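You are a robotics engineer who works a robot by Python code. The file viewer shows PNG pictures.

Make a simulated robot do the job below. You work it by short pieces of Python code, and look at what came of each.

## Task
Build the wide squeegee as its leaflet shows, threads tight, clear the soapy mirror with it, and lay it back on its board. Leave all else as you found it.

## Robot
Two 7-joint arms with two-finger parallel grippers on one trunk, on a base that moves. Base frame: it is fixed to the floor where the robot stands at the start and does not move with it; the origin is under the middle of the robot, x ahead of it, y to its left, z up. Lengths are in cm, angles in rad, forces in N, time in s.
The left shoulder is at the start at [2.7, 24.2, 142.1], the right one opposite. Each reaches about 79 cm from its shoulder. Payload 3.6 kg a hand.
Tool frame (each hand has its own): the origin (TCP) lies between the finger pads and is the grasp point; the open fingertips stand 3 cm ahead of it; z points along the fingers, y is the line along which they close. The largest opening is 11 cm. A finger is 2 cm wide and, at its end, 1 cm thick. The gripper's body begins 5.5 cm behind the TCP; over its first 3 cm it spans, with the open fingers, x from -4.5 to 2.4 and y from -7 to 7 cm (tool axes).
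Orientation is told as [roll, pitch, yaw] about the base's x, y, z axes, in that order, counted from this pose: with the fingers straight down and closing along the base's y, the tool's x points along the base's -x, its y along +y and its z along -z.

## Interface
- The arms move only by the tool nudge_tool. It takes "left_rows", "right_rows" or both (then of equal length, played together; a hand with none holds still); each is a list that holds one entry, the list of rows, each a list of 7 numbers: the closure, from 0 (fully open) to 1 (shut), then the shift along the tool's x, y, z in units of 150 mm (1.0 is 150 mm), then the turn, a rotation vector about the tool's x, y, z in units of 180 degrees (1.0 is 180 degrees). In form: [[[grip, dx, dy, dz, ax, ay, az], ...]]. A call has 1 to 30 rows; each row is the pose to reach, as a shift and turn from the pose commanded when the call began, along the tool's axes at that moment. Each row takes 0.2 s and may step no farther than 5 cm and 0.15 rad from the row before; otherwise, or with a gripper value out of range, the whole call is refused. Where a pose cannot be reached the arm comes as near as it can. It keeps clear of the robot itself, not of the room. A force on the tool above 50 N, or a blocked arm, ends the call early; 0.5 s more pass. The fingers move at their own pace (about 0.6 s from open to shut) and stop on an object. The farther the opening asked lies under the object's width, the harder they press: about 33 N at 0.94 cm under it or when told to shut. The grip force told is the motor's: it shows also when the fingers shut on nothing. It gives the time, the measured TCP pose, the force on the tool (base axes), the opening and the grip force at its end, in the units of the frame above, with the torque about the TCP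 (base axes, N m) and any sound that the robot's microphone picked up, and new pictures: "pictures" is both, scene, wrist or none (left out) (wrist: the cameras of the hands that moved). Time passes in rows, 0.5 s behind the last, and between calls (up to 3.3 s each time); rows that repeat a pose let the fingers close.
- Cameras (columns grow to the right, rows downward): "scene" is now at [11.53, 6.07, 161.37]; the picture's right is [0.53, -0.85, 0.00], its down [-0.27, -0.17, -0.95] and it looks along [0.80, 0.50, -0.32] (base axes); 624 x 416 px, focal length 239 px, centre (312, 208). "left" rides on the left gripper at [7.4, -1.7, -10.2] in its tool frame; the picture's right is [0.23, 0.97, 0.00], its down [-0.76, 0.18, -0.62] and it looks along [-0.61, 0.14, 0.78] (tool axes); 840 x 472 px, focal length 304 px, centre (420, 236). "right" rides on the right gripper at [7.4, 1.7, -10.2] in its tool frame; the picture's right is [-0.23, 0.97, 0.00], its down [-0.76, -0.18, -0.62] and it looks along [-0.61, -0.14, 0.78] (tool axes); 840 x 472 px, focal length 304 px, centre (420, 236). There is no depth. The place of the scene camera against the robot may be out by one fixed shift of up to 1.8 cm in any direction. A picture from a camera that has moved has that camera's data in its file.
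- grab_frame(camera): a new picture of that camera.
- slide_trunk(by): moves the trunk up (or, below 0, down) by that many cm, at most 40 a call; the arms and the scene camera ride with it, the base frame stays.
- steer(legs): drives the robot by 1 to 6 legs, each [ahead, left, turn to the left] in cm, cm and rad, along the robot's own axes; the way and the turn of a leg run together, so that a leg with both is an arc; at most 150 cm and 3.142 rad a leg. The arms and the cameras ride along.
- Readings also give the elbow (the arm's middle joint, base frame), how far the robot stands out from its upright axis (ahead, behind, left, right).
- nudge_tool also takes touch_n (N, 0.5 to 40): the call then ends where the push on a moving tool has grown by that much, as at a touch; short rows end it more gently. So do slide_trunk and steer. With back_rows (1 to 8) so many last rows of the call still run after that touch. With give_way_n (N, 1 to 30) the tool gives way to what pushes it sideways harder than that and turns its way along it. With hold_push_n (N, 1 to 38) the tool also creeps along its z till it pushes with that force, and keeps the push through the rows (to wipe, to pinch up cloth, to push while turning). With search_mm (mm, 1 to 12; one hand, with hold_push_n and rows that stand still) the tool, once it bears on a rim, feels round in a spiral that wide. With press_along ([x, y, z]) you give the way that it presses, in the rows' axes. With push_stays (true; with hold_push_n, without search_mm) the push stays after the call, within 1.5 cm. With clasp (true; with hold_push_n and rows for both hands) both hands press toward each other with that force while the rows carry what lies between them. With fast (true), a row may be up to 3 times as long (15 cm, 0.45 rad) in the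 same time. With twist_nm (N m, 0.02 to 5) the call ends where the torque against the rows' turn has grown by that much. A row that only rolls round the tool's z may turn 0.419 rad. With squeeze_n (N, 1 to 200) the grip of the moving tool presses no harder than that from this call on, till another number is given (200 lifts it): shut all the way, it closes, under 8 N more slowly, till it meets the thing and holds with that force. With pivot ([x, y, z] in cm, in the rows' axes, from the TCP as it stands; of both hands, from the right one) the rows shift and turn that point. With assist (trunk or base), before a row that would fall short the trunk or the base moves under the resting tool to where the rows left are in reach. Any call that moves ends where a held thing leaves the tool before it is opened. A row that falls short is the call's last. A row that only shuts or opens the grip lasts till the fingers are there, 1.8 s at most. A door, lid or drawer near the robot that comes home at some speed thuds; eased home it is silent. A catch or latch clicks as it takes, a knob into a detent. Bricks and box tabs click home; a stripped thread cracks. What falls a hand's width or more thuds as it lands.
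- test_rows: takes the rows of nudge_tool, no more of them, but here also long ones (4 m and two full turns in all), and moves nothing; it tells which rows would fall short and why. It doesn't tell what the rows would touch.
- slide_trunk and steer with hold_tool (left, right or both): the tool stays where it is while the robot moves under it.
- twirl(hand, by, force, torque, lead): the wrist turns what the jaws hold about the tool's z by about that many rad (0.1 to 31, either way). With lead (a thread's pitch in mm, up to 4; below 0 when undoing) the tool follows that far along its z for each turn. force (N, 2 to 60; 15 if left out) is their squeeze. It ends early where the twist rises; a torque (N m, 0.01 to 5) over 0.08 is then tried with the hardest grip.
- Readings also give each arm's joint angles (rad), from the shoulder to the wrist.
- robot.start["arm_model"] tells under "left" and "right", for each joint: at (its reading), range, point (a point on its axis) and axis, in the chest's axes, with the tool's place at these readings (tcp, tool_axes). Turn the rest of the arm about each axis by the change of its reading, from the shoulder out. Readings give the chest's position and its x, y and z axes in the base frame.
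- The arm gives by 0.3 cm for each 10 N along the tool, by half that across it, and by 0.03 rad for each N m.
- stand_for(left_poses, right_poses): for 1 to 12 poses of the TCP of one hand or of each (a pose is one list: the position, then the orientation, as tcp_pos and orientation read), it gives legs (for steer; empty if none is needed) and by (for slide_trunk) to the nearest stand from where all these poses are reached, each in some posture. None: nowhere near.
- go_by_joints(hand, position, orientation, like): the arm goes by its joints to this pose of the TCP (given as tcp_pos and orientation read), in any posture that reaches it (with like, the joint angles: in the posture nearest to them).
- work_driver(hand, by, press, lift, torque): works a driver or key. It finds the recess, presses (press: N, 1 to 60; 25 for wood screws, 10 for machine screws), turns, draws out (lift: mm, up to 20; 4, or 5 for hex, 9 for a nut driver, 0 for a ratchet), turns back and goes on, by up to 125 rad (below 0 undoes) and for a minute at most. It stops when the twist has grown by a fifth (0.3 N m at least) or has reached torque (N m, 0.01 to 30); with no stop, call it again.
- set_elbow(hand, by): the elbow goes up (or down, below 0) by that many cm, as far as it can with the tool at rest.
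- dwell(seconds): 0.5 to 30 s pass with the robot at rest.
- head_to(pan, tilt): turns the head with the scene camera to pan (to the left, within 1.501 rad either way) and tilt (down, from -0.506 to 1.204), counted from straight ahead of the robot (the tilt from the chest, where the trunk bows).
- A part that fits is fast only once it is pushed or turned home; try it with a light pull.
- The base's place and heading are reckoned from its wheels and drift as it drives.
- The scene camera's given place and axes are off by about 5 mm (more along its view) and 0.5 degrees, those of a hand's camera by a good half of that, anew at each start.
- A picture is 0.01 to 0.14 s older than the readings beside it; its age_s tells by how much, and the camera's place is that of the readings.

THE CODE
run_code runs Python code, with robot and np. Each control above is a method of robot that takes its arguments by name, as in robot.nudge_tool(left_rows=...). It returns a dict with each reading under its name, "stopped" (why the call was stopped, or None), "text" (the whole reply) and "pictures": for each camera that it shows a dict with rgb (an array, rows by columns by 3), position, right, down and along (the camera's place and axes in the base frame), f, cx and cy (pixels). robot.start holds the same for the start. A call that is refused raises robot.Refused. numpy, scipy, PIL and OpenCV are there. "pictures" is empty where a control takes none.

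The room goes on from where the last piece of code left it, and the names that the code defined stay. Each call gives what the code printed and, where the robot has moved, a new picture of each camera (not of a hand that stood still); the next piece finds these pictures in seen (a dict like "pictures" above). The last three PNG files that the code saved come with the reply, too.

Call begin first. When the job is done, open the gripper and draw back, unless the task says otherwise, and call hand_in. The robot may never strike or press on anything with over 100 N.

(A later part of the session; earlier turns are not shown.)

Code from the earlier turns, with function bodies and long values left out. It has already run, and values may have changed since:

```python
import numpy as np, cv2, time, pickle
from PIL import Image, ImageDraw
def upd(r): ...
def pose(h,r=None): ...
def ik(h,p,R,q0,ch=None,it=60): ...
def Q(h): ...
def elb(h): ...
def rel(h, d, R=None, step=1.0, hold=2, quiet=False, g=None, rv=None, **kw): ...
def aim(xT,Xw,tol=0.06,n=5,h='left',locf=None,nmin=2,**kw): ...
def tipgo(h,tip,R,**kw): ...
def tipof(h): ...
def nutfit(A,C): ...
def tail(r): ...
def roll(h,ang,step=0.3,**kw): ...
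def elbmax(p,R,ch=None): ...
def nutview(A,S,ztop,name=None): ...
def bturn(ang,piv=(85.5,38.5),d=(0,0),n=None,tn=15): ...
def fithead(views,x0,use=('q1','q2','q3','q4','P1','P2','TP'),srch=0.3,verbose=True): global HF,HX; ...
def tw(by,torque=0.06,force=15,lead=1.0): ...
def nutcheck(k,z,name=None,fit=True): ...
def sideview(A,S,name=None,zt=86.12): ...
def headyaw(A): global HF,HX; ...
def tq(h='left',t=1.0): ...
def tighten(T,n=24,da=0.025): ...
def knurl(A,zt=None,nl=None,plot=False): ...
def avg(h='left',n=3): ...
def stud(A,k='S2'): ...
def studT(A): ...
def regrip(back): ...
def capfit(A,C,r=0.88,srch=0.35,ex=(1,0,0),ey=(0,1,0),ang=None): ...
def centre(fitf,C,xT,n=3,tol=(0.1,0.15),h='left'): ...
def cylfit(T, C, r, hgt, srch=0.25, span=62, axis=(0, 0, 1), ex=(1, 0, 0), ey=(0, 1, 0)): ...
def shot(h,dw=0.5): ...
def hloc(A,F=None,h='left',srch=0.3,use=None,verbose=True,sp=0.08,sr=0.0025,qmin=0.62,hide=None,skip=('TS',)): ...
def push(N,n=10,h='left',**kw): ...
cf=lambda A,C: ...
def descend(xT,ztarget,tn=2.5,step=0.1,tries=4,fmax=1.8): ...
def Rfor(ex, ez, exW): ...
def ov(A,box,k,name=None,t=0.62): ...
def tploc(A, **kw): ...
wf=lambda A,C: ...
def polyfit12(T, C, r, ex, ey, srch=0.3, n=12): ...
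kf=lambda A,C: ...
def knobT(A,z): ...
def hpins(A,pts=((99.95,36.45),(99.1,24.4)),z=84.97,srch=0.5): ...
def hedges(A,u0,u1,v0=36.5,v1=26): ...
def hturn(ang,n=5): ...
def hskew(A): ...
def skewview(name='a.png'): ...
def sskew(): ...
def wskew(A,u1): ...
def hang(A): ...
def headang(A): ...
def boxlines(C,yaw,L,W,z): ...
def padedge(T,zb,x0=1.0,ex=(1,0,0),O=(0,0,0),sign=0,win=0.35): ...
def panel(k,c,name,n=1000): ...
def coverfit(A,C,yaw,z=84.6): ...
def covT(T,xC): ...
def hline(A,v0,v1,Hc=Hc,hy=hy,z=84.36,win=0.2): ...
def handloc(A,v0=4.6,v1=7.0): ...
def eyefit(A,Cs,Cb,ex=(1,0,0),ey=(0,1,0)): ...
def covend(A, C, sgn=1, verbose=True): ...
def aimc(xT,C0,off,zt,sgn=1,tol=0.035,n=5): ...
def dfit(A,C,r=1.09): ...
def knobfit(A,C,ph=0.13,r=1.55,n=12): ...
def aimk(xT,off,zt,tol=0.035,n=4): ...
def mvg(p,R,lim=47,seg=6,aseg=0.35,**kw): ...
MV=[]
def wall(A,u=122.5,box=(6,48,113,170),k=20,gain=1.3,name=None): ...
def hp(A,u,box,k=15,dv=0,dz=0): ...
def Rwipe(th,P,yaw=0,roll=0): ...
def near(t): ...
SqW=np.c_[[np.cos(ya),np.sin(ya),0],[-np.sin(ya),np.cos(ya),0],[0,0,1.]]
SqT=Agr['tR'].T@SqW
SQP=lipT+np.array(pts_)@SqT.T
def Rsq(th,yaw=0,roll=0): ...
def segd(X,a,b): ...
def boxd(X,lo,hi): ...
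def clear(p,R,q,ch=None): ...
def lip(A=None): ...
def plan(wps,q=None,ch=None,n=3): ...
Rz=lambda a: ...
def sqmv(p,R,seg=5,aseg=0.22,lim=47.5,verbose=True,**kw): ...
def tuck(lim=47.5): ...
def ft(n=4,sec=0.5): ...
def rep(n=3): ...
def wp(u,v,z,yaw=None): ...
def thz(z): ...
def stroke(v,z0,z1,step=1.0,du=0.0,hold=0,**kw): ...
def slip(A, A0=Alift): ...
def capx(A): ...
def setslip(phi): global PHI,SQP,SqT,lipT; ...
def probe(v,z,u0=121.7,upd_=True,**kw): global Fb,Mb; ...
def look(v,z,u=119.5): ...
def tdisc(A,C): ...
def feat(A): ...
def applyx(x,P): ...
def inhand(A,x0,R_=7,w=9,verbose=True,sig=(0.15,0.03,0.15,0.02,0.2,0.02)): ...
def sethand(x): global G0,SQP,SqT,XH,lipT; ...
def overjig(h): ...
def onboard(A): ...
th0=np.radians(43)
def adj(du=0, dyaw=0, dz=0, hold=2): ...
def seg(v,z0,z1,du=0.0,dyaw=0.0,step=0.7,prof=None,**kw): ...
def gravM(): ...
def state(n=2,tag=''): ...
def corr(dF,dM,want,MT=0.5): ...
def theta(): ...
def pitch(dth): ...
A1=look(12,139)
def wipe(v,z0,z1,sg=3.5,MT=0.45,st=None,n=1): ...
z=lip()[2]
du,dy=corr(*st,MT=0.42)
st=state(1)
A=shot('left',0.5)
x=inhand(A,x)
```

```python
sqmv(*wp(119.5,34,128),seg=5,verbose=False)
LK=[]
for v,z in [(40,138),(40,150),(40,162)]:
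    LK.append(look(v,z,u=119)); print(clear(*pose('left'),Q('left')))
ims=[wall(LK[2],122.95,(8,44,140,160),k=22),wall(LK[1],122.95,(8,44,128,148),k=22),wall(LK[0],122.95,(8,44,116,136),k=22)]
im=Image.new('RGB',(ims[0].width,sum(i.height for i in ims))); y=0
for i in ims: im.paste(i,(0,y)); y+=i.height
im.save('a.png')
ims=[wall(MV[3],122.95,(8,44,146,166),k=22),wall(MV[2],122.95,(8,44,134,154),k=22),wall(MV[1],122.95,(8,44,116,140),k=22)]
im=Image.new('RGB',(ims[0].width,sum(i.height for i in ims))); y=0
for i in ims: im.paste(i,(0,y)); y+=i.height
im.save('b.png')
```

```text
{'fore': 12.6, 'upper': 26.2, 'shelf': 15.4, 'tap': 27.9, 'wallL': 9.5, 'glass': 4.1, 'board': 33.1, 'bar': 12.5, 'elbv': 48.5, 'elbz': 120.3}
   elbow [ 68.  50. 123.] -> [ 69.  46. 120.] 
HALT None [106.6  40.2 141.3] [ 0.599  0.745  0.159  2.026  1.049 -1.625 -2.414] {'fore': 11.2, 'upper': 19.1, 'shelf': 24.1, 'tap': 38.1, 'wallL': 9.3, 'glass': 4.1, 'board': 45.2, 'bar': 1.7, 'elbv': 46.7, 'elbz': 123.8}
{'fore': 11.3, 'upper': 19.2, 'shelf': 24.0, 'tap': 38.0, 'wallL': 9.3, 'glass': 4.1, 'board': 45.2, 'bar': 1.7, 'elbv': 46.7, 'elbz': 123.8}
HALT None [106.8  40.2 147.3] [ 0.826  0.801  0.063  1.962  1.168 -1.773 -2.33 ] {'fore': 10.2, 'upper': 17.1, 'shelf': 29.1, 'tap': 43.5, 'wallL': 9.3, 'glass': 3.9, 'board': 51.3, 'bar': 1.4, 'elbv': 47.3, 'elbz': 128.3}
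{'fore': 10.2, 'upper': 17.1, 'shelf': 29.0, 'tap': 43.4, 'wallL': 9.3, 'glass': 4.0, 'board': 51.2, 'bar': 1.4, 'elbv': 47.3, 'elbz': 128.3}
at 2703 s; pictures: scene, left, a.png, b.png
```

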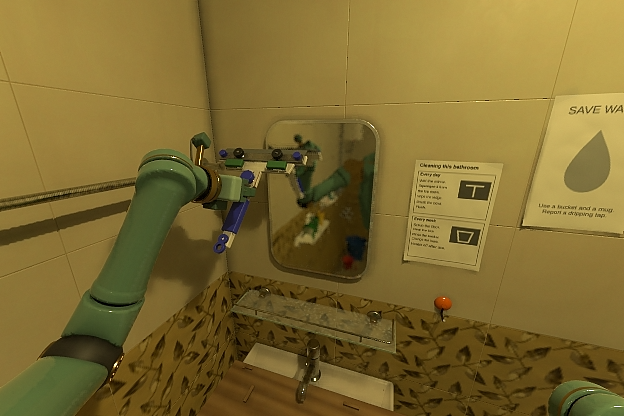

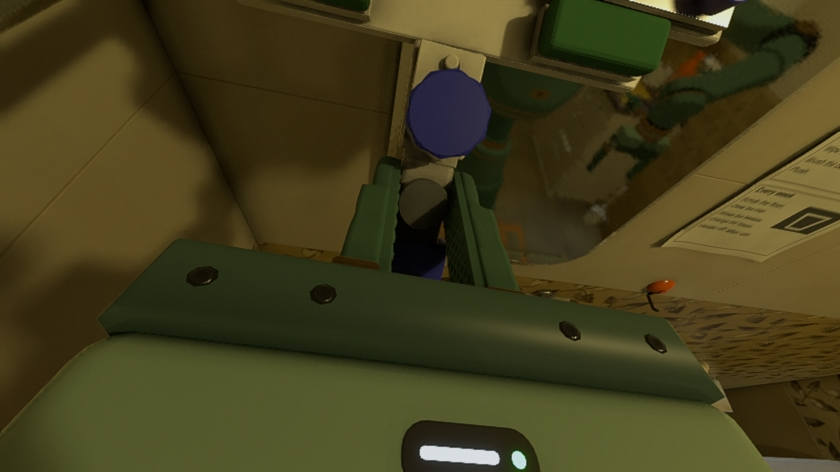

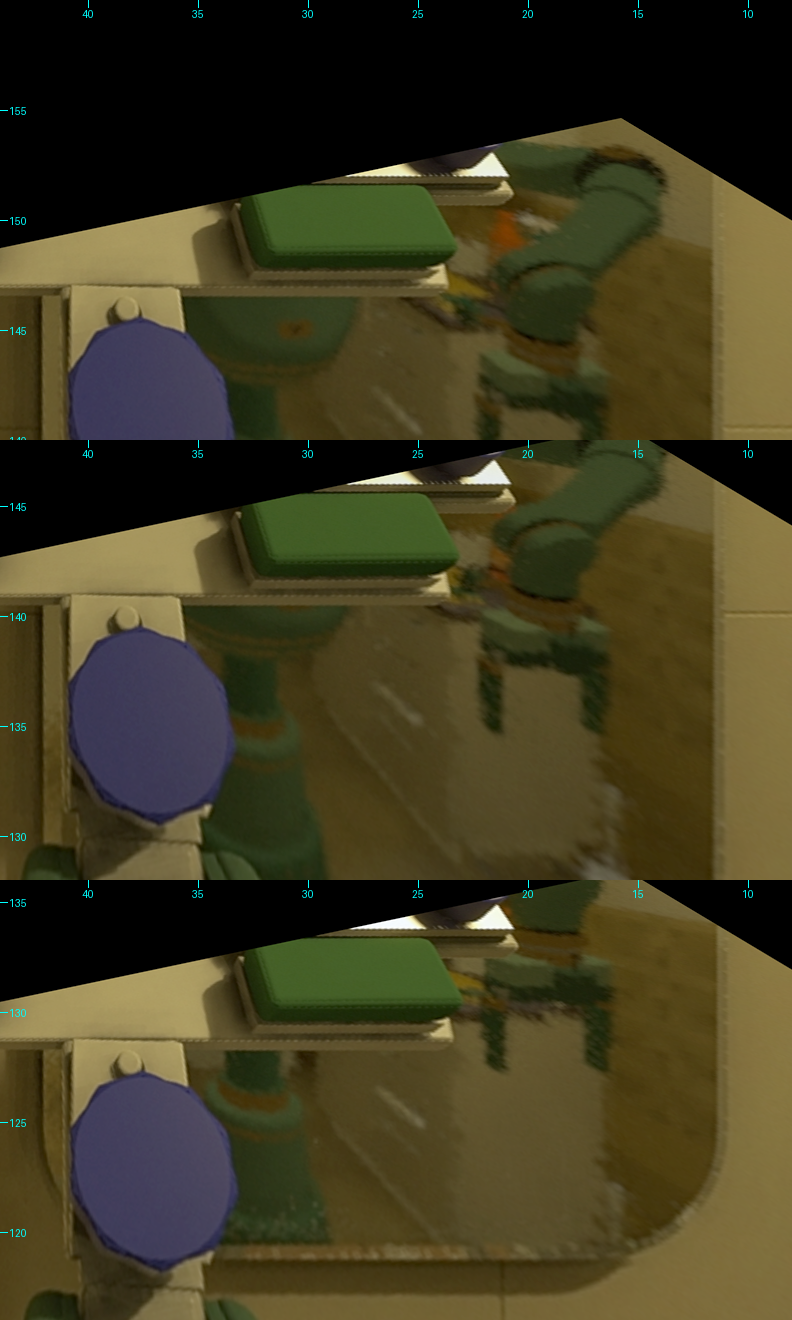

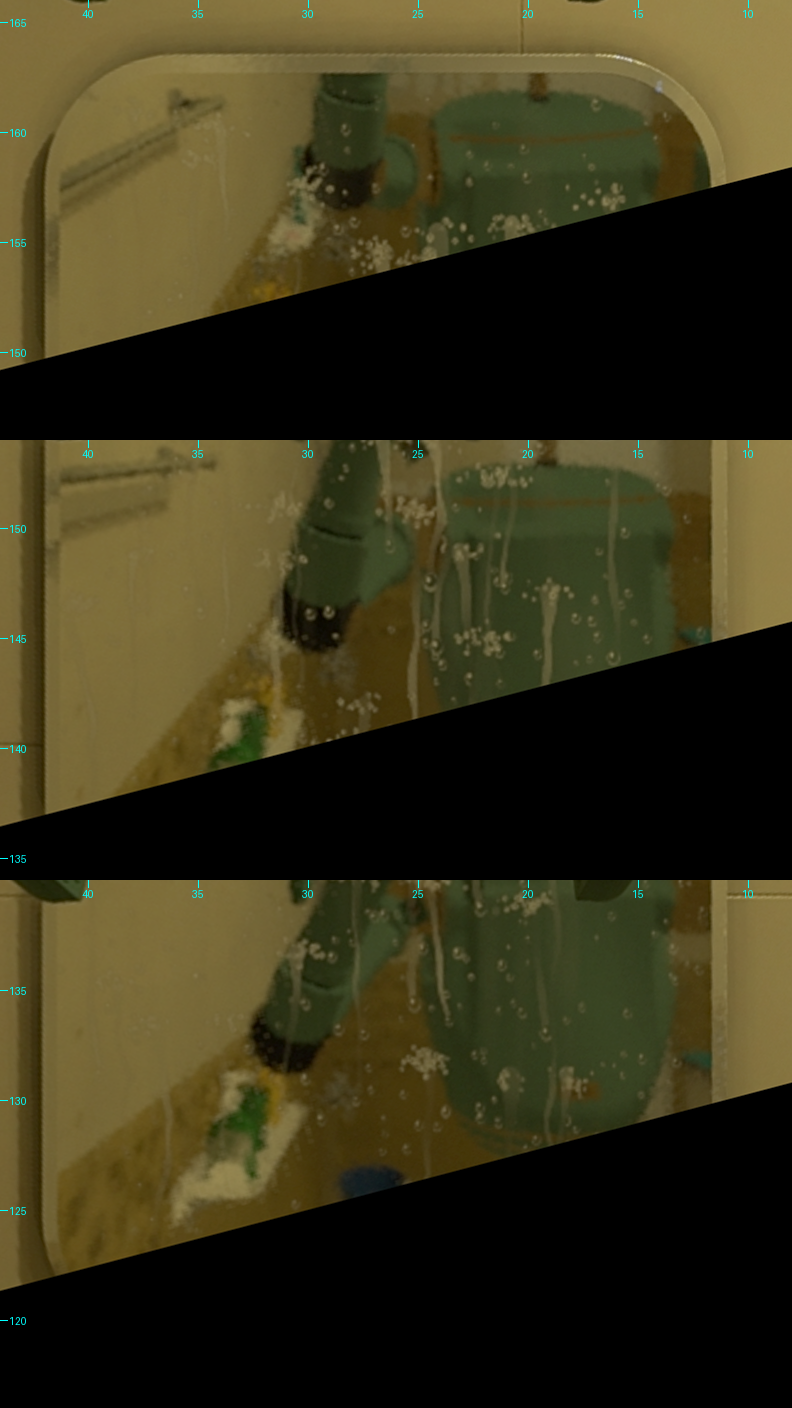

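```python
r=rel('left',(0,-8,0),step=1.0,hold=1)
print(clear(*pose('left'),Q('left')))
LK=[]
for v,z in [(24,170),(24,158),(24,147),(24,138)]:
    if not sqmv(*wp(119,v,z),lim=47.5,seg=8,verbose=False): break
    LK.append(shot('left',0.6))
def stack(ims,name):
    im=Image.new('RGB',(max(i.width for i in ims),sum(i.height for i in ims))); y=0
    for i in ims: im.paste(i,(0,y)); y+=i.height
    im.save(name)
stack([wall(LK[0],122.95,(22,44,146,164),k=36),wall(LK[1],122.95,(22,44,134,151),k=36)],'a.png')
stack([wall(LK[2],122.95,(22,44,123,140),k=36),wall(LK[3],122.95,(22,44,117,131),k=36)],'b.png')
```

```text
t=2705.4 stop=None
  left: p=[106.85  32.2  147.26] o=[-0.099  1.264  3.02 ] F=[-0.9 -0.9 -3.2] M=[-0.02  0.19 -0.03] w=2.28 ff=33.0 el=[ 78.  43. 128.]
{'fore': 9.3, 'upper': 15.7, 'shelf': 29.0, 'tap': 41.8, 'wallL': 17.3, 'glass': 3.9, 'board': 51.2, 'bar': 9.4, 'elbv': 43.3, 'elbz': 128.2}
at 2720 s; pictures: scene, left, a.png, b.png
```

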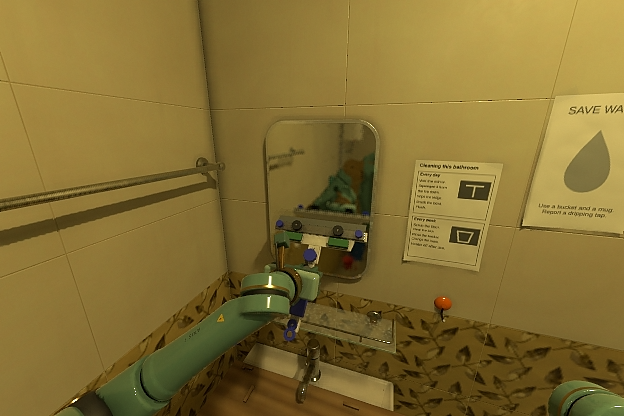

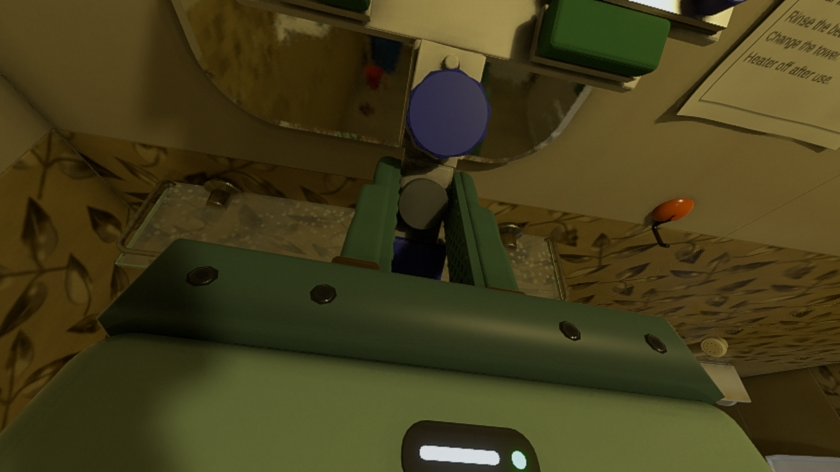

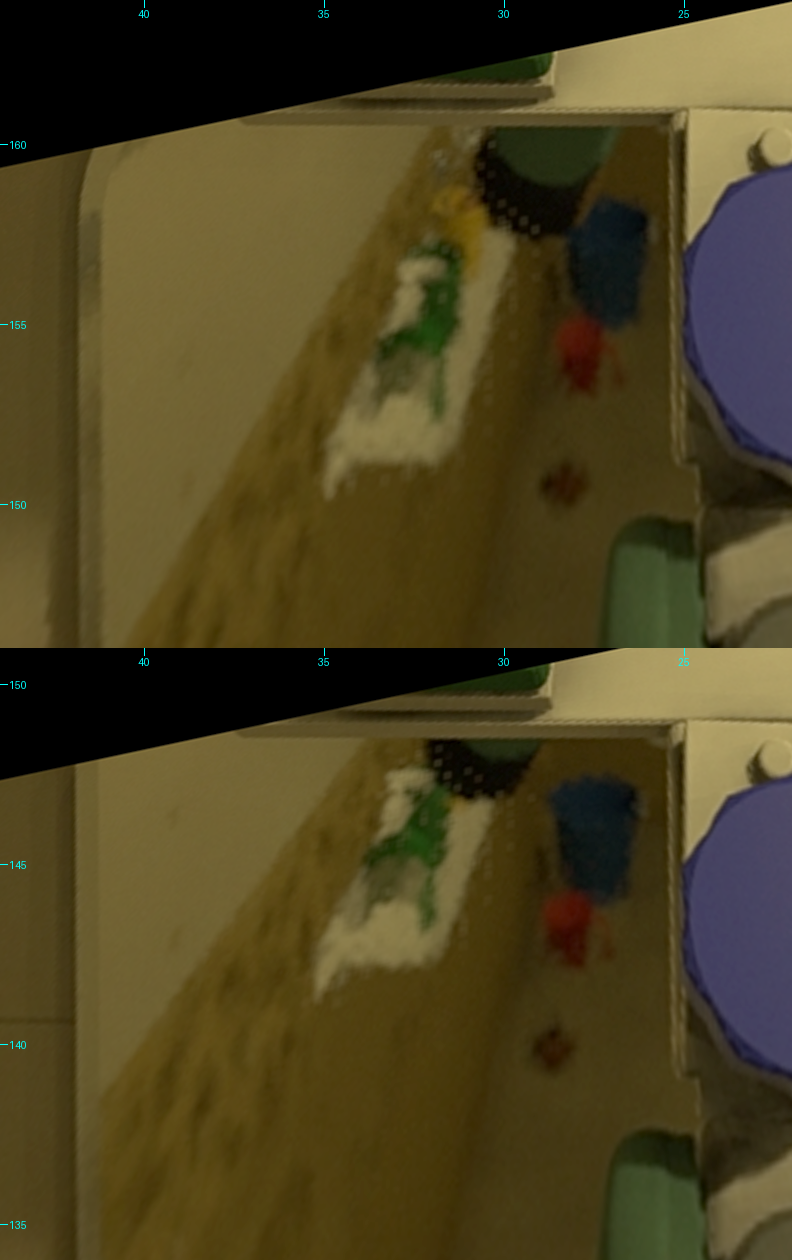

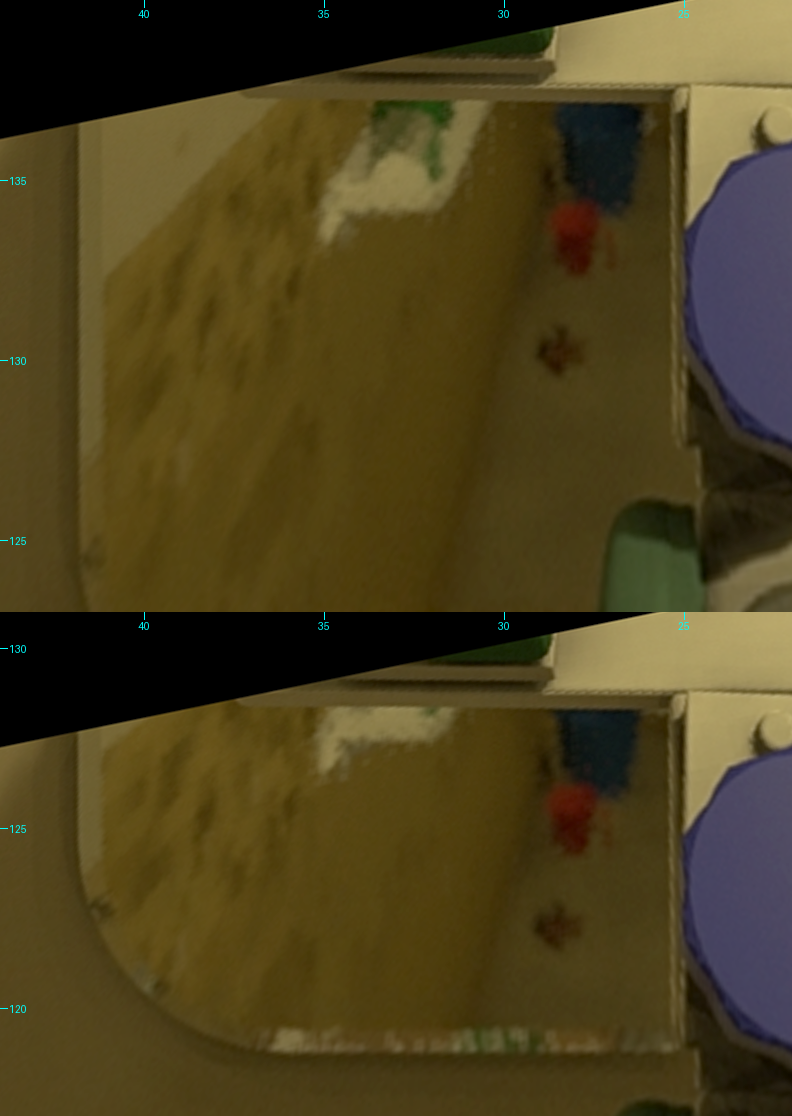

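```python
LK=[]
for v,z in [(12,139),(12,150)]:
    if not sqmv(*wp(119,v,z),lim=47.5,seg=8,verbose=False): break
    LK.append(shot('left',0.6))
stack([wall(LK[1],122.95,(14,44,124,142),k=30),wall(LK[0],122.95,(14,44,117,131),k=30),wall(A1,122.95,(14,44,117,131),k=30)],'a.png')
```

```text
at 2727 s; pictures: scene, left, a.png
```

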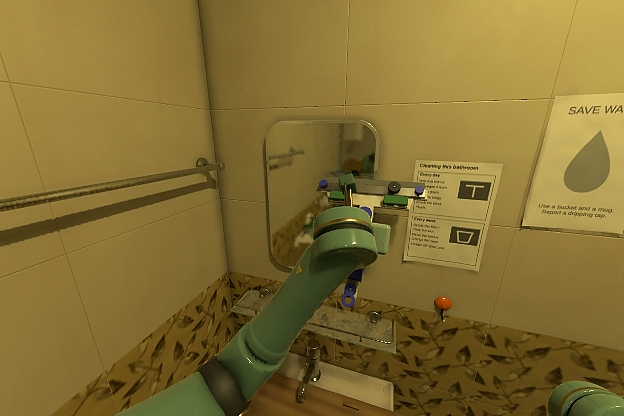

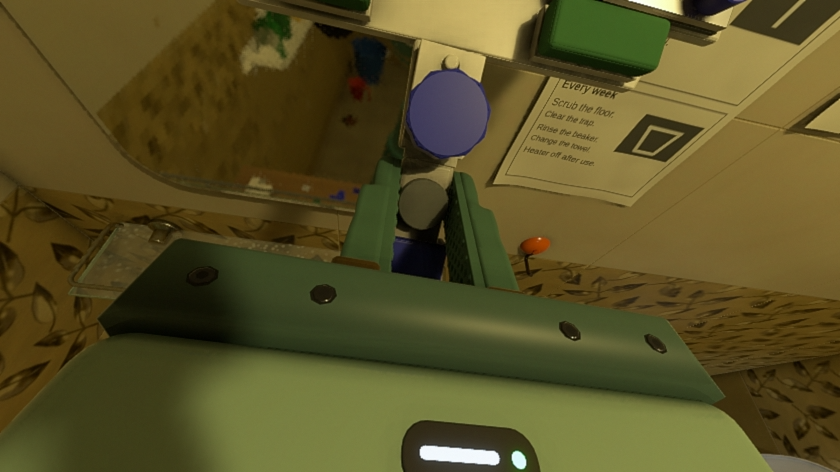

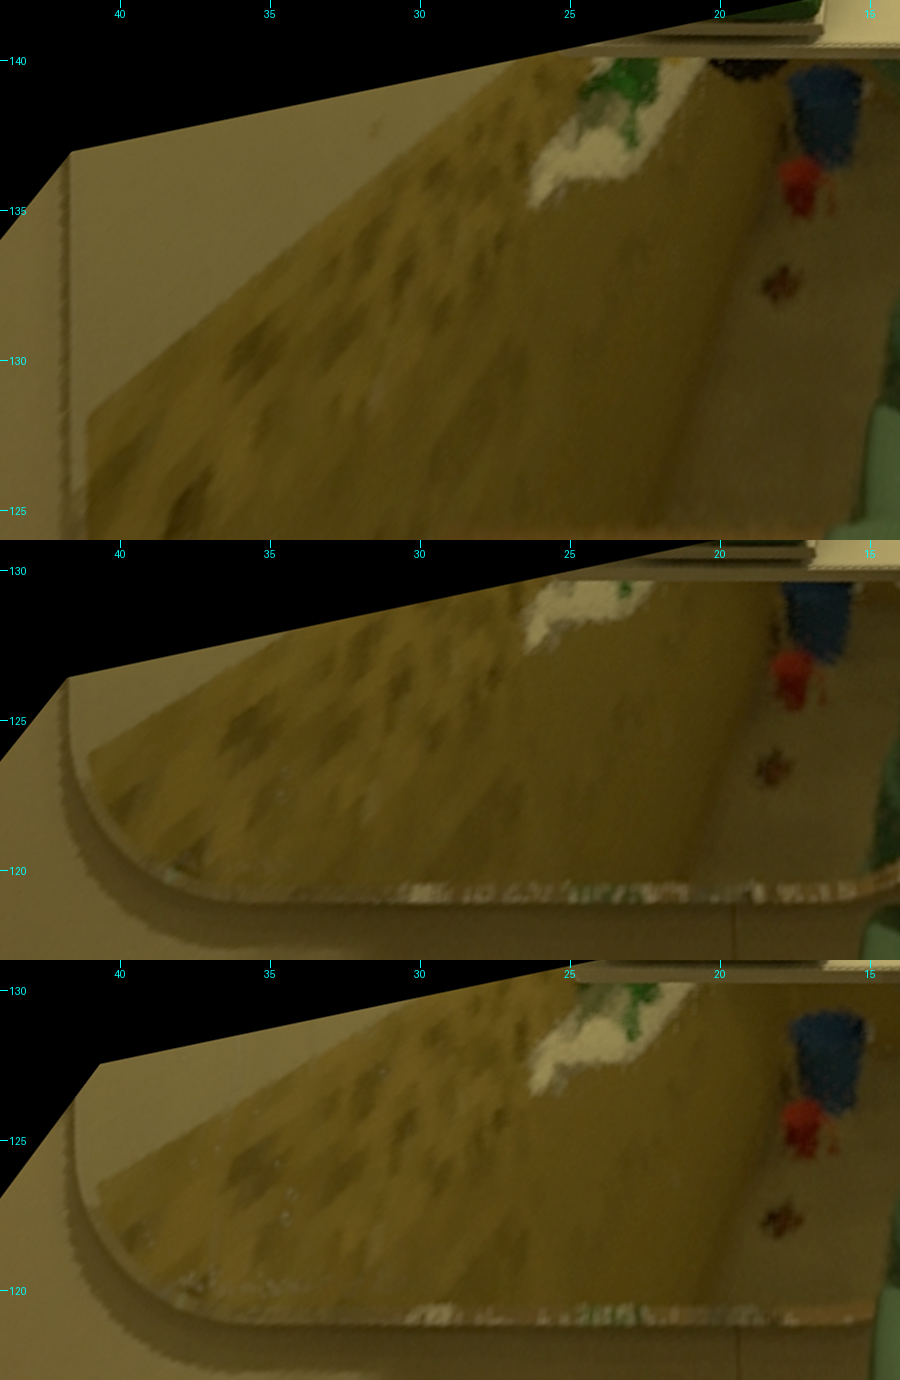

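```python
def thz(z): return float(np.interp(z,[118.5,131,170],[thb,th0,th0]))
th0=thb=np.radians(47.5)
p,R=wp(123.1,34,119.0); q,e=ik('left',p,R,Q('left'),None); print(clear(p,R,q))
X=p+SQP@R.T; print('rail',segd(X,np.array([113.6,2,108.2]),np.array([113.6,52,108.2]))-0.3,'tips',p+R@[-1,0,3])
sqmv(*wp(119.5,30,135),seg=8,verbose=False)
YW=0.0
dF=probe(34.0,130.0,upd_=False); GM0=gravM()
```

```text
{'fore': 12.5, 'upper': 33.2, 'shelf': 0.9, 'tap': 11.9, 'wallL': 15.3, 'glass': -0.1, 'board': 15.9, 'bar': 32.0, 'elbv': 47.2, 'elbz': 119.7}
rail 1.1389792028551042 tips [112.585  34.229 109.184]
t=2738.8 stop=stopped in row 16 (left hand): the force on the tool changed by as much as was asked; the commanded pose now lies on the row's line, as far along as the tool got
  left: p=[110.18  34.33 122.03] o=[-0.074  1.182  3.043] F=[-0.5 -0.1 -3.1] M=[0.   0.15 0.  ] w=2.28 ff=32.9 el=[ 68.  47. 120.]
lip [123.06  34.1  129.86] yaw 0.002 dF [-0.2  -0.11  0.  ] dM [ 0.023  0.    -0.032] r_v -6.0
t=2741.0 stop=stopped in row 3 (left hand): the force on the tool changed by as much as was asked; the commanded pose now lies on the row's line, as far along as the tool got
  left: p=[110.2   34.33 122.05] o=[-0.073  1.184  3.046] F=[-0.2  1.2 -3.4] M=[-0.02  0.14 -0.05] w=2.28 ff=32.6 el=[ 68.  47. 120.]
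lip [123.07  33.99 129.92] yaw 0.001 dF [-0.53  0.15 -0.24] dM [ 0.005 -0.047 -0.082] r_v -19.3
at 2742 s; pictures: scene, left
```

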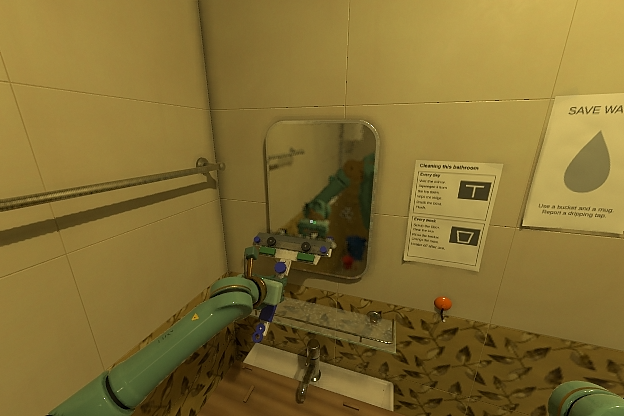

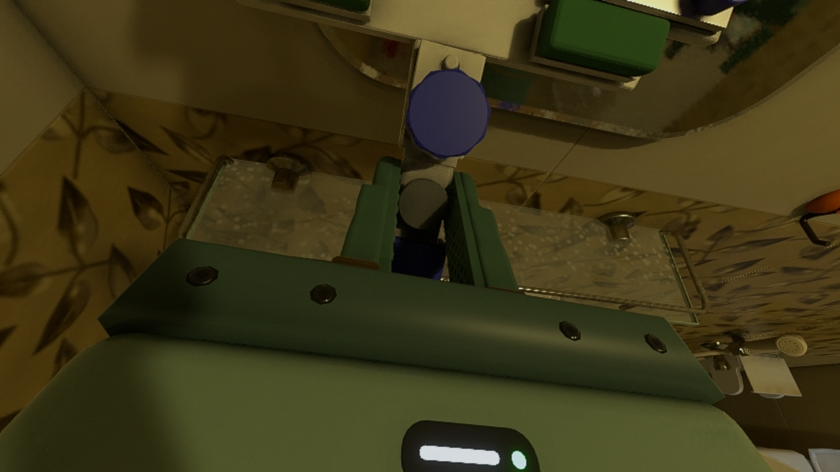

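```python
seg(34,130,128.5,0.33,-0.006,step=0.4); st=state(1)
st=wipe(34,128.5,120.5,sg=2.0,MT=0.47,st=st)
if st is not None:
    du,dy=corr(*st,MT=0.47); r=seg(34,lip()[2],118.8,du,dy,step=0.3); st=state(1); print(clear(*pose('left'),Q('left')))
r=rel('left',(-2.5,0,0.3),step=0.6,hold=1)
A=shot('left',0.5); x=inhand(A,x+[0,0,0,0,0.025,0]); x=inhand(A,x); sethand(x); print(lip())
```

```text
lip [123.28  33.96 128.67] yaw -0.0071 dF [-3.6  0.   1.8] dM [-0.02 -0.46 -0.03] r_v -0.7 want -2.8 w 2.28
du+0.02 dy+0.0022 lip [123.35  33.96 126.47] yaw -0.0057 dF [-2.2  0.1  1.2] dM [-0.04 -0.28 -0.03] r_v -1.2 want -2.7 w 2.28
du+0.10 dy+0.0010 lip [123.49  33.92 124.57] yaw -0.0086 dF [-2.8 -0.1  1.3] dM [-0.   -0.38 -0.01] r_v -0.2 want -2.8 w 2.28
du+0.05 dy+0.0023 lip [123.47  33.97 122.6 ] yaw -0.0025 dF [-2.7  0.1  0.9] dM [-0.13 -0.3  -0.18] r_v -6.5 want -2.7 w 2.28
du+0.09 dy-0.0040 lip [123.69  34.11 120.65] yaw -0.004 dF [-3.3 -0.5  1.3] dM [ 0.06 -0.45 -0.02] r_v -0.5 want -2.8 w 2.28
 lip [123.76  33.96 118.54] yaw -0.0042 dF [-2.9 -0.1 -0.3] dM [-0.02 -0.14  0.01] r_v 0.5 want -2.7 w 2.28
{'fore': 12.5, 'upper': 32.8, 'shelf': 0.4, 'tap': 11.2, 'wallL': 15.3, 'glass': -0.9, 'board': 15.4, 'bar': 32.4, 'elbv': 44.3, 'elbz': 117.3}
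t=2753.2 stop=None
  left: p=[108.43  34.27 111.11] o=[-0.074  1.178  3.038] F=[ 0.6  0.6 -3.5] M=[0.   0.2  0.01] w=2.28 ff=32.3 el=[ 64.  45. 117.]
   inhand [ 0.094  0.02  -0.223 -0.003  0.196 -0.012] n 14 inl 7
   inhand [ 0.091  0.026 -0.223 -0.003  0.195 -0.013] n 14 inl 7
[121.092  33.985 119.082]
at 2754 s; pictures: scene, left
```

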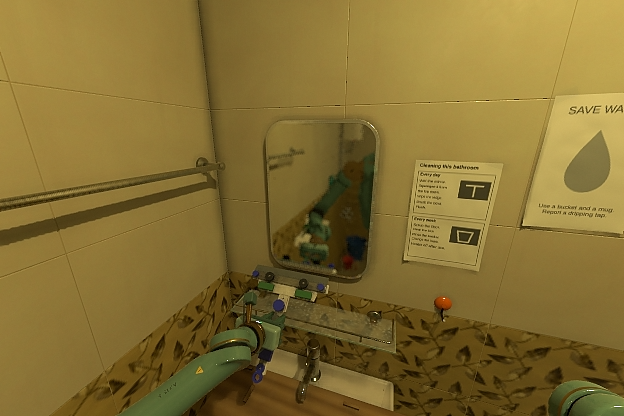

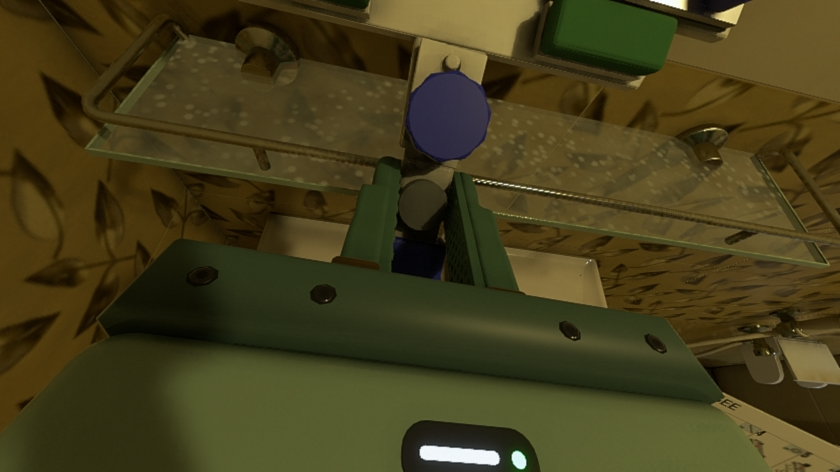

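```python
th0=np.radians(43); thb=np.radians(49)
sqmv(*wp(119.5,34,128),seg=5,verbose=False)
LK=[]
for v,z in [(40,138),(44,136)]:
    p,R=wp(119,v,z); q,e=ik('left',p,R,Q('left'),None); c=clear(p,R,q); print(c)
    if c['wallL']<4 or c['elbv']>54 or not sqmv(p,R,lim=47.5,seg=5,verbose=False): break
    LK.append(shot('left',0.6))
stack([wall(a,122.95,(10,42,117,130),k=30) for a in LK],'a.png')
```

```text
{'fore': 12.7, 'upper': 28.5, 'shelf': 15.4, 'tap': 28.0, 'wallL': 9.3, 'glass': 4.0, 'board': 33.2, 'bar': 12.4, 'elbv': 52.8, 'elbz': 125.6}
{'fore': 12.7, 'upper': 30.6, 'shelf': 14.0, 'tap': 28.5, 'wallL': 5.3, 'glass': 4.0, 'board': 31.2, 'bar': 14.1, 'elbv': 54.3, 'elbz': 126.7}
at 2760 s; pictures: scene, left, a.png
```

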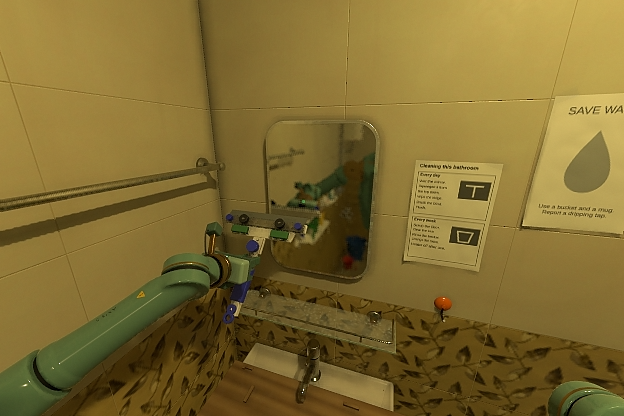

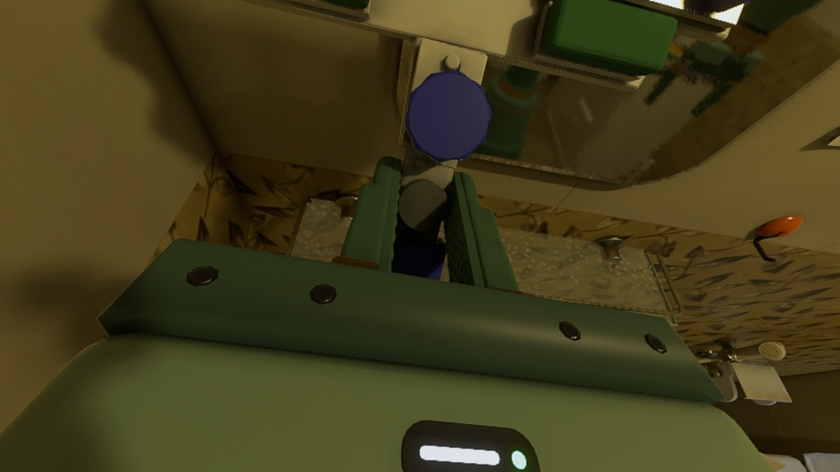

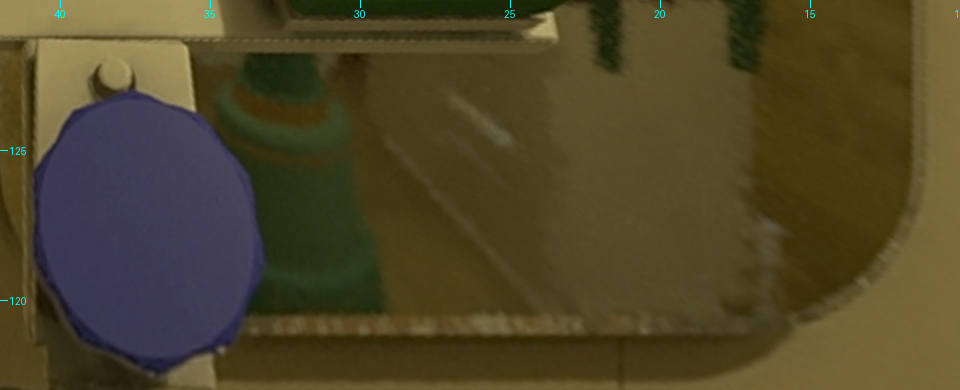

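```python
th0=thb=np.radians(47.5); YW=-0.004
ok=sqmv(*wp(119.5,28,134),seg=6,verbose=False) and sqmv(*wp(120,18.6,131),seg=6,verbose=False)
dF=probe(18.6,130.0,upd_=False); GM0=gravM()
seg(18.6,130,128.5,0.3,0,step=0.4); st=state(1)
st=wipe(18.6,128.5,120.5,sg=2.0,MT=0.47,st=st)
if st is not None:
    du,dy=corr(*st,MT=0.47); r=seg(18.6,lip()[2],118.9,du,dy,step=0.3); st=state(1); print(clear(*pose('left'),Q('left')))
r=rel('left',(-2.5,0,0.3),step=0.6,hold=1)
A=shot('left',0.5); x=inhand(A,x+[0,0,0,0,0.025,0]); x=inhand(A,x); sethand(x); print(lip())
```

```text
elbow [ 68.  48. 121.] -> [ 68.  44. 118.] 
t=2773.1 stop=stopped in row 18 (left hand): the force on the tool changed by as much as was asked; the commanded pose now lies on the row's line, as far along as the tool got
  left: p=[110.36  18.99 122.35] o=[-0.082  1.153  3.036] F=[-0.4 -0.7 -2.9] M=[0.03 0.17 0.01] w=2.28 ff=33.2 el=[ 72.  35. 117.]
lip [123.24  18.72 130.  ] yaw -0.0007 dF [-0.68  0.31  0.05] dM [-0.041 -0.027 -0.025] r_v -9.5
 lip [123.19  18.59 128.7 ] yaw -0.0063 dF [-2.5  0.4  1.2] dM [-0.07 -0.34 -0.09] r_v -3.6 want 2.1 w 2.28
du+0.08 dy-0.0049 lip [123.24  18.65 126.74] yaw -0.0073 dF [-4.1  0.5  0.2] dM [-0.04 -0.35 -0.03] r_v -0.7 want 2.1 w 2.28
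du+0.07 dy-0.0033 lip [123.4   18.74 124.6 ] yaw -0.0073 dF [-2.7  0.4  0.7] dM [-0.07 -0.36  0.02] r_v 0.7 want 2.0 w 2.28
du+0.07 dy-0.0011 lip [123.36  18.83 122.74] yaw -0.0081 dF [-4.   1.3  0.9] dM [-0.08 -0.37 -0.02] r_v -0.5 want 2.0 w 2.28
du+0.06 dy-0.0029 lip [123.51  18.69 120.72] yaw -0.0124 dF [-3.6 -0.3  0.7] dM [ 0.09 -0.4   0.17] r_v 4.7 want 2.0 w 2.28
 lip [123.75  18.61 118.75] yaw -0.0084 dF [-1.6  0.4  0.7] dM [ 0.01 -0.23  0.13] r_v 8.2 want 2.1 w 2.28
{'fore': 12.8, 'upper': 30.5, 'shelf': 0.6, 'tap': 10.8, 'wallL': 30.6, 'glass': -0.9, 'board': 15.5, 'bar': 39.0, 'elbv': 35.1, 'elbz': 114.8}
t=2785.2 stop=None
  left: p=[108.45  19.07 111.38] o=[-0.087  1.153  3.023] F=[-0.3  0.6 -3.5] M=[0.02 0.22 0.05] w=2.28 ff=32.4 el=[ 67.  36. 114.]
   inhand [ 0.087  0.02  -0.278  0.003  0.221 -0.013] n 14 inl 7
   inhand [ 0.09   0.017 -0.293  0.004  0.221 -0.012] n 14 inl 7
[121.049  18.734 119.353]
at 2786 s; pictures: scene, left
```

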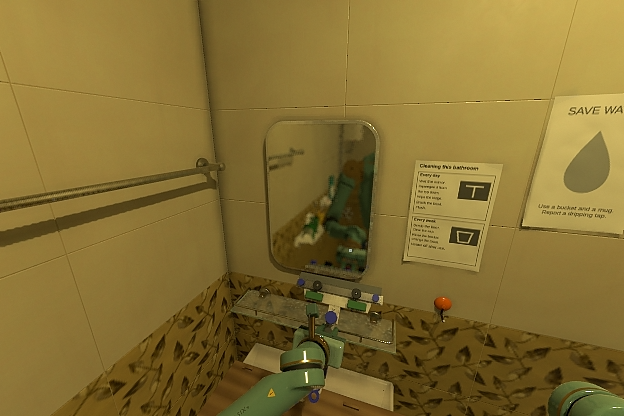

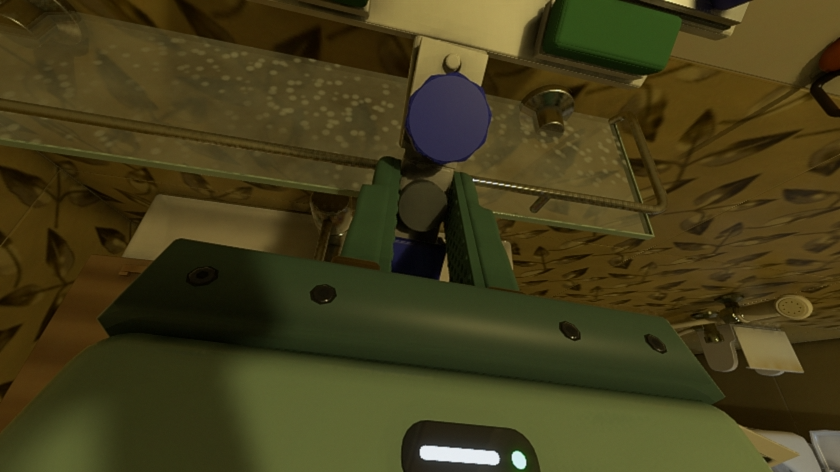

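```python
th0=np.radians(45); thb=np.radians(47.5)
r=rel('left',(-1,0,4),step=0.8,hold=0,quiet=True)
ok=sqmv(*wp(118,24,131),seg=6)
Rh=SqW@SqT.T
BACK=[([100,25,123],Rsq(1.1)),([93,24,114],Rsq(1.5)),([90,26,104],Rsq(1.57)),([90,27,100],Rz(-0.8)@Rh),([96,31,96],Rh),overjig(5)]
plan(BACK,n=2)
```

```text
[105.6  24.3 122.8] [ 0.35  0.51 -0.29  2.08  0.41 -1.42 -2.15] {'fore': 13.0, 'upper': 24.5, 'shelf': 12.0, 'tap': 21.3, 'wallL': 25.2, 'glass': 4.8, 'board': 27.0, 'bar': 26.2, 'elbv': 40.3, 'elbz': 116.1} [-0.7 -0.5 -3.7]
[103.  25. 123.] 0.0 [ 0.4  0.5 -0.2  2.2  0.6 -1.7 -2.1] {'fore': 12.1, 'upper': 19.7, 'shelf': 14.4, 'tap': 25.2, 'wallL': 24.9, 'glass': 6.5, 'board': 28.5, 'bar': 27.0, 'elbv': 39.7, 'elbz': 115.9}
[100.  25. 123.] 0.0 [ 0.4  0.4 -0.2  2.2  0.9 -2.1 -2. ] {'fore': 9.1, 'upper': 14.7, 'shelf': 15.5, 'tap': 27.7, 'wallL': 24.6, 'glass': 8.6, 'board': 30.4, 'bar': 28.0, 'elbv': 38.1, 'elbz': 115.5}
[ 96.  24. 118.] 0.0 [ 0.3  0.4 -0.1  2.2  1.1 -2.3 -1.9] {'fore': 7.0, 'upper': 11.7, 'shelf': 11.0, 'tap': 24.2, 'wallL': 25.1, 'glass': 11.6, 'board': 28.5, 'bar': 33.8, 'elbv': 36.7, 'elbz': 114.0}
[ 93.  24. 114.] 0.0 [ 0.2  0.3 -0.1  2.2  1.2 -2.5 -1.8] {'fore': 5.0, 'upper': 9.4, 'shelf': 6.1, 'tap': 18.0, 'wallL': 25.6, 'glass': 15.2, 'board': 26.9, 'bar': 40.1, 'elbv': 35.0, 'elbz': 112.7}
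[ 92.  25. 109.] 0.0 [ 0.1  0.4 -0.1  2.2  1.  -2.2 -1.9] {'fore': 7.4, 'upper': 12.3, 'shelf': 6.6, 'tap': 13.3, 'wallL': 24.6, 'glass': 16.8, 'board': 22.4, 'bar': 44.6, 'elbv': 37.3, 'elbz': 112.3}
[ 90.  26. 104.] 0.0 [ 0.   0.4 -0.2  2.1  0.9 -2.  -2. ] {'fore': 9.5, 'upper': 15.3, 'shelf': 9.3, 'tap': 9.7, 'wallL': 23.6, 'glass': 18.4, 'board': 18.0, 'bar': 49.3, 'elbv': 39.0, 'elbz': 112.3}
[ 90.  26. 102.] 0.0 [-0.   0.3 -0.2  2.   0.7 -2.1 -1.7] {'fore': 10.7, 'upper': 17.1, 'shelf': 7.3, 'tap': 7.0, 'wallL': 18.4, 'glass': 14.7, 'board': 16.0, 'bar': 50.0, 'elbv': 34.9, 'elbz': 111.0}
[ 90.  27. 100.] 0.0 [ 0.   0.1 -0.1  1.9  0.5 -2.1 -1.5] {'fore': 11.6, 'upper': 19.7, 'shelf': 7.3, 'tap': 4.0, 'wallL': 15.8, 'glass': 13.7, 'board': 14.0, 'bar': 51.6, 'elbv': 30.5, 'elbz': 110.2}
[93. 29. 98.] 0.0 [ 0.2  0.  -0.   1.7  0.4 -2.1 -1.2] {'fore': 12.3, 'upper': 23.1, 'shelf': 7.9, 'tap': 7.2, 'wallL': 14.6, 'glass': 12.7, 'board': 12.0, 'bar': 53.4, 'elbv': 27.1, 'elbz': 110.8}
[96. 31. 96.] 0.0 [ 0.3 -0.   0.1  1.4  0.2 -2.1 -0.9] {'fore': 12.7, 'upper': 21.9, 'shelf': 10.1, 'tap': 11.5, 'wallL': 16.0, 'glass': 14.3, 'board': 10.0, 'bar': 55.7, 'elbv': 25.0, 'elbz': 112.6}
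[98. 34. 94.] 0.0 [ 0.4  0.1  0.1  1.2  0.3 -1.9 -0.9] {'fore': 12.8, 'upper': 24.0, 'shelf': 11.9, 'tap': 8.5, 'wallL': 13.3, 'glass': 12.3, 'board': 7.5, 'bar': 57.6, 'elbv': 27.6, 'elbz': 113.5}
[100.  36.  91.] 0.0 [ 0.5  0.1  0.   1.   0.3 -1.7 -1. ] {'fore': 12.8, 'upper': 26.8, 'shelf': 14.2, 'tap': 5.9, 'wallL': 10.6, 'glass': 10.3, 'board': 5.0, 'bar': 59.8, 'elbv': 29.8, 'elbz': 115.1}
at 2790 s; pictures: scene, left
```

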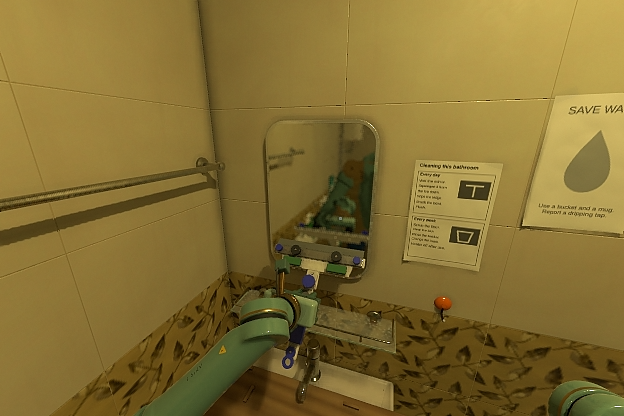

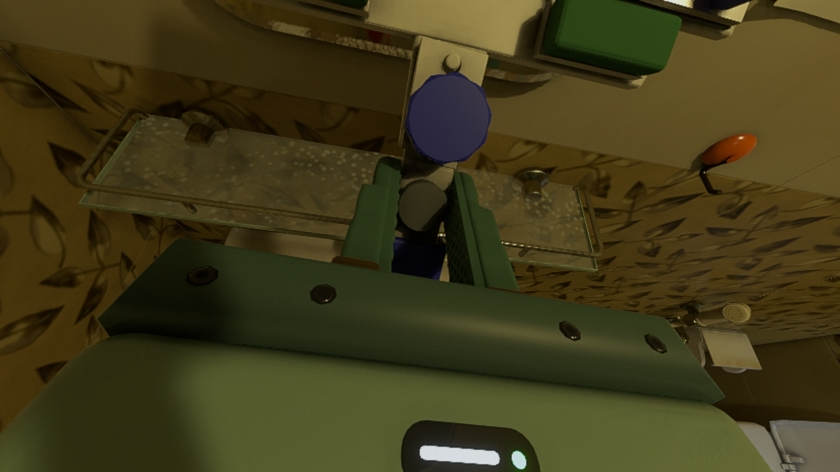

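```python
r=upd(robot.set_elbow(hand='left',by=6)); print(r['stopped'],elb('left').round(),Q('left'))
plan(BACK,n=1)
if elb('left')[1]<51:
    for i,(p,R) in enumerate(BACK[:3]):
        ok=sqmv(p,R,lim=52)
        if not ok: break
A=shot('left',0.5); x=inhand(A,x)
```

```text
None [ 71.  46. 121.] [ 0.503  0.764 -0.569  2.079  0.447 -1.414 -1.831]
[100.  25. 123.] 0.0 [ 0.5  0.8 -0.5  2.2  1.  -1.9 -1.7] {'fore': 12.0, 'upper': 19.8, 'shelf': 15.5, 'tap': 27.7, 'wallL': 24.6, 'glass': 8.6, 'board': 30.4, 'bar': 28.0, 'elbv': 46.5, 'elbz': 122.3}
[ 93.  24. 114.] 0.0 [ 0.4  0.8 -0.5  2.2  1.3 -2.2 -1.5] {'fore': 10.6, 'upper': 17.0, 'shelf': 6.1, 'tap': 18.0, 'wallL': 25.6, 'glass': 15.2, 'board': 26.9, 'bar': 40.1, 'elbv': 46.0, 'elbz': 120.2}
[ 90.  26. 104.] 0.0 [ 0.1  0.7 -0.5  2.1  1.  -1.8 -1.8] {'fore': 12.2, 'upper': 20.4, 'shelf': 9.3, 'tap': 9.7, 'wallL': 23.6, 'glass': 18.4, 'board': 18.0, 'bar': 49.3, 'elbv': 46.9, 'elbz': 117.9}
[ 90.  27. 100.] 0.0 [ 0.1  0.5 -0.4  1.9  0.8 -2.2 -1. ] {'fore': 12.3, 'upper': 23.4, 'shelf': 7.3, 'tap': 4.0, 'wallL': 15.8, 'glass': 13.7, 'board': 14.0, 'bar': 51.6, 'elbv': 39.4, 'elbz': 113.1}
[96. 31. 96.] 0.0 [ 0.4  0.2 -0.2  1.4  0.7 -2.2 -0.6] {'fore': 12.7, 'upper': 18.4, 'shelf': 10.1, 'tap': 11.5, 'wallL': 16.0, 'glass': 14.3, 'board': 10.0, 'bar': 55.7, 'elbv': 32.1, 'elbz': 113.3}
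[100.  36.  91.] 0.0 [ 0.5  0.3 -0.4  1.   0.6 -1.8 -0.8] {'fore': 12.8, 'upper': 25.3, 'shelf': 14.2, 'tap': 5.9, 'wallL': 10.6, 'glass': 10.3, 'board': 5.0, 'bar': 59.8, 'elbv': 34.5, 'elbz': 116.5}
[ 99.9  24.9 122.9] [ 0.53  0.8  -0.49  2.23  1.   -1.9  -1.7 ] {'fore': 12.1, 'upper': 20.0, 'shelf': 15.5, 'tap': 27.7, 'wallL': 24.7, 'glass': 8.6, 'board': 30.4, 'bar': 28.1, 'elbv': 46.7, 'elbz': 122.6} [ 0.7 -0.2 -3.4]
[ 93.  24. 114.] [ 0.45  0.8  -0.56  2.22  1.34 -2.12 -1.51] {'fore': 11.1, 'upper': 17.9, 'shelf': 6.0, 'tap': 18.0, 'wallL': 25.6, 'glass': 15.1, 'board': 27.1, 'bar': 40.2, 'elbv': 46.9, 'elbz': 121.5} [ 0.2  0.2 -3.2]
[ 90.   25.9 103.9] [ 0.2   0.82 -0.59  2.12  1.03 -1.78 -1.7 ] {'fore': 12.6, 'upper': 21.9, 'shelf': 9.3, 'tap': 9.6, 'wallL': 23.6, 'glass': 18.3, 'board': 17.9, 'bar': 49.4, 'elbv': 48.2, 'elbz': 119.6} [ 0.2 -0.8 -3.2]
   inhand [ 0.088  0.022 -0.291 -0.     0.216 -0.013] n 16 inl 8
at 2800 s; pictures: scene, left
```

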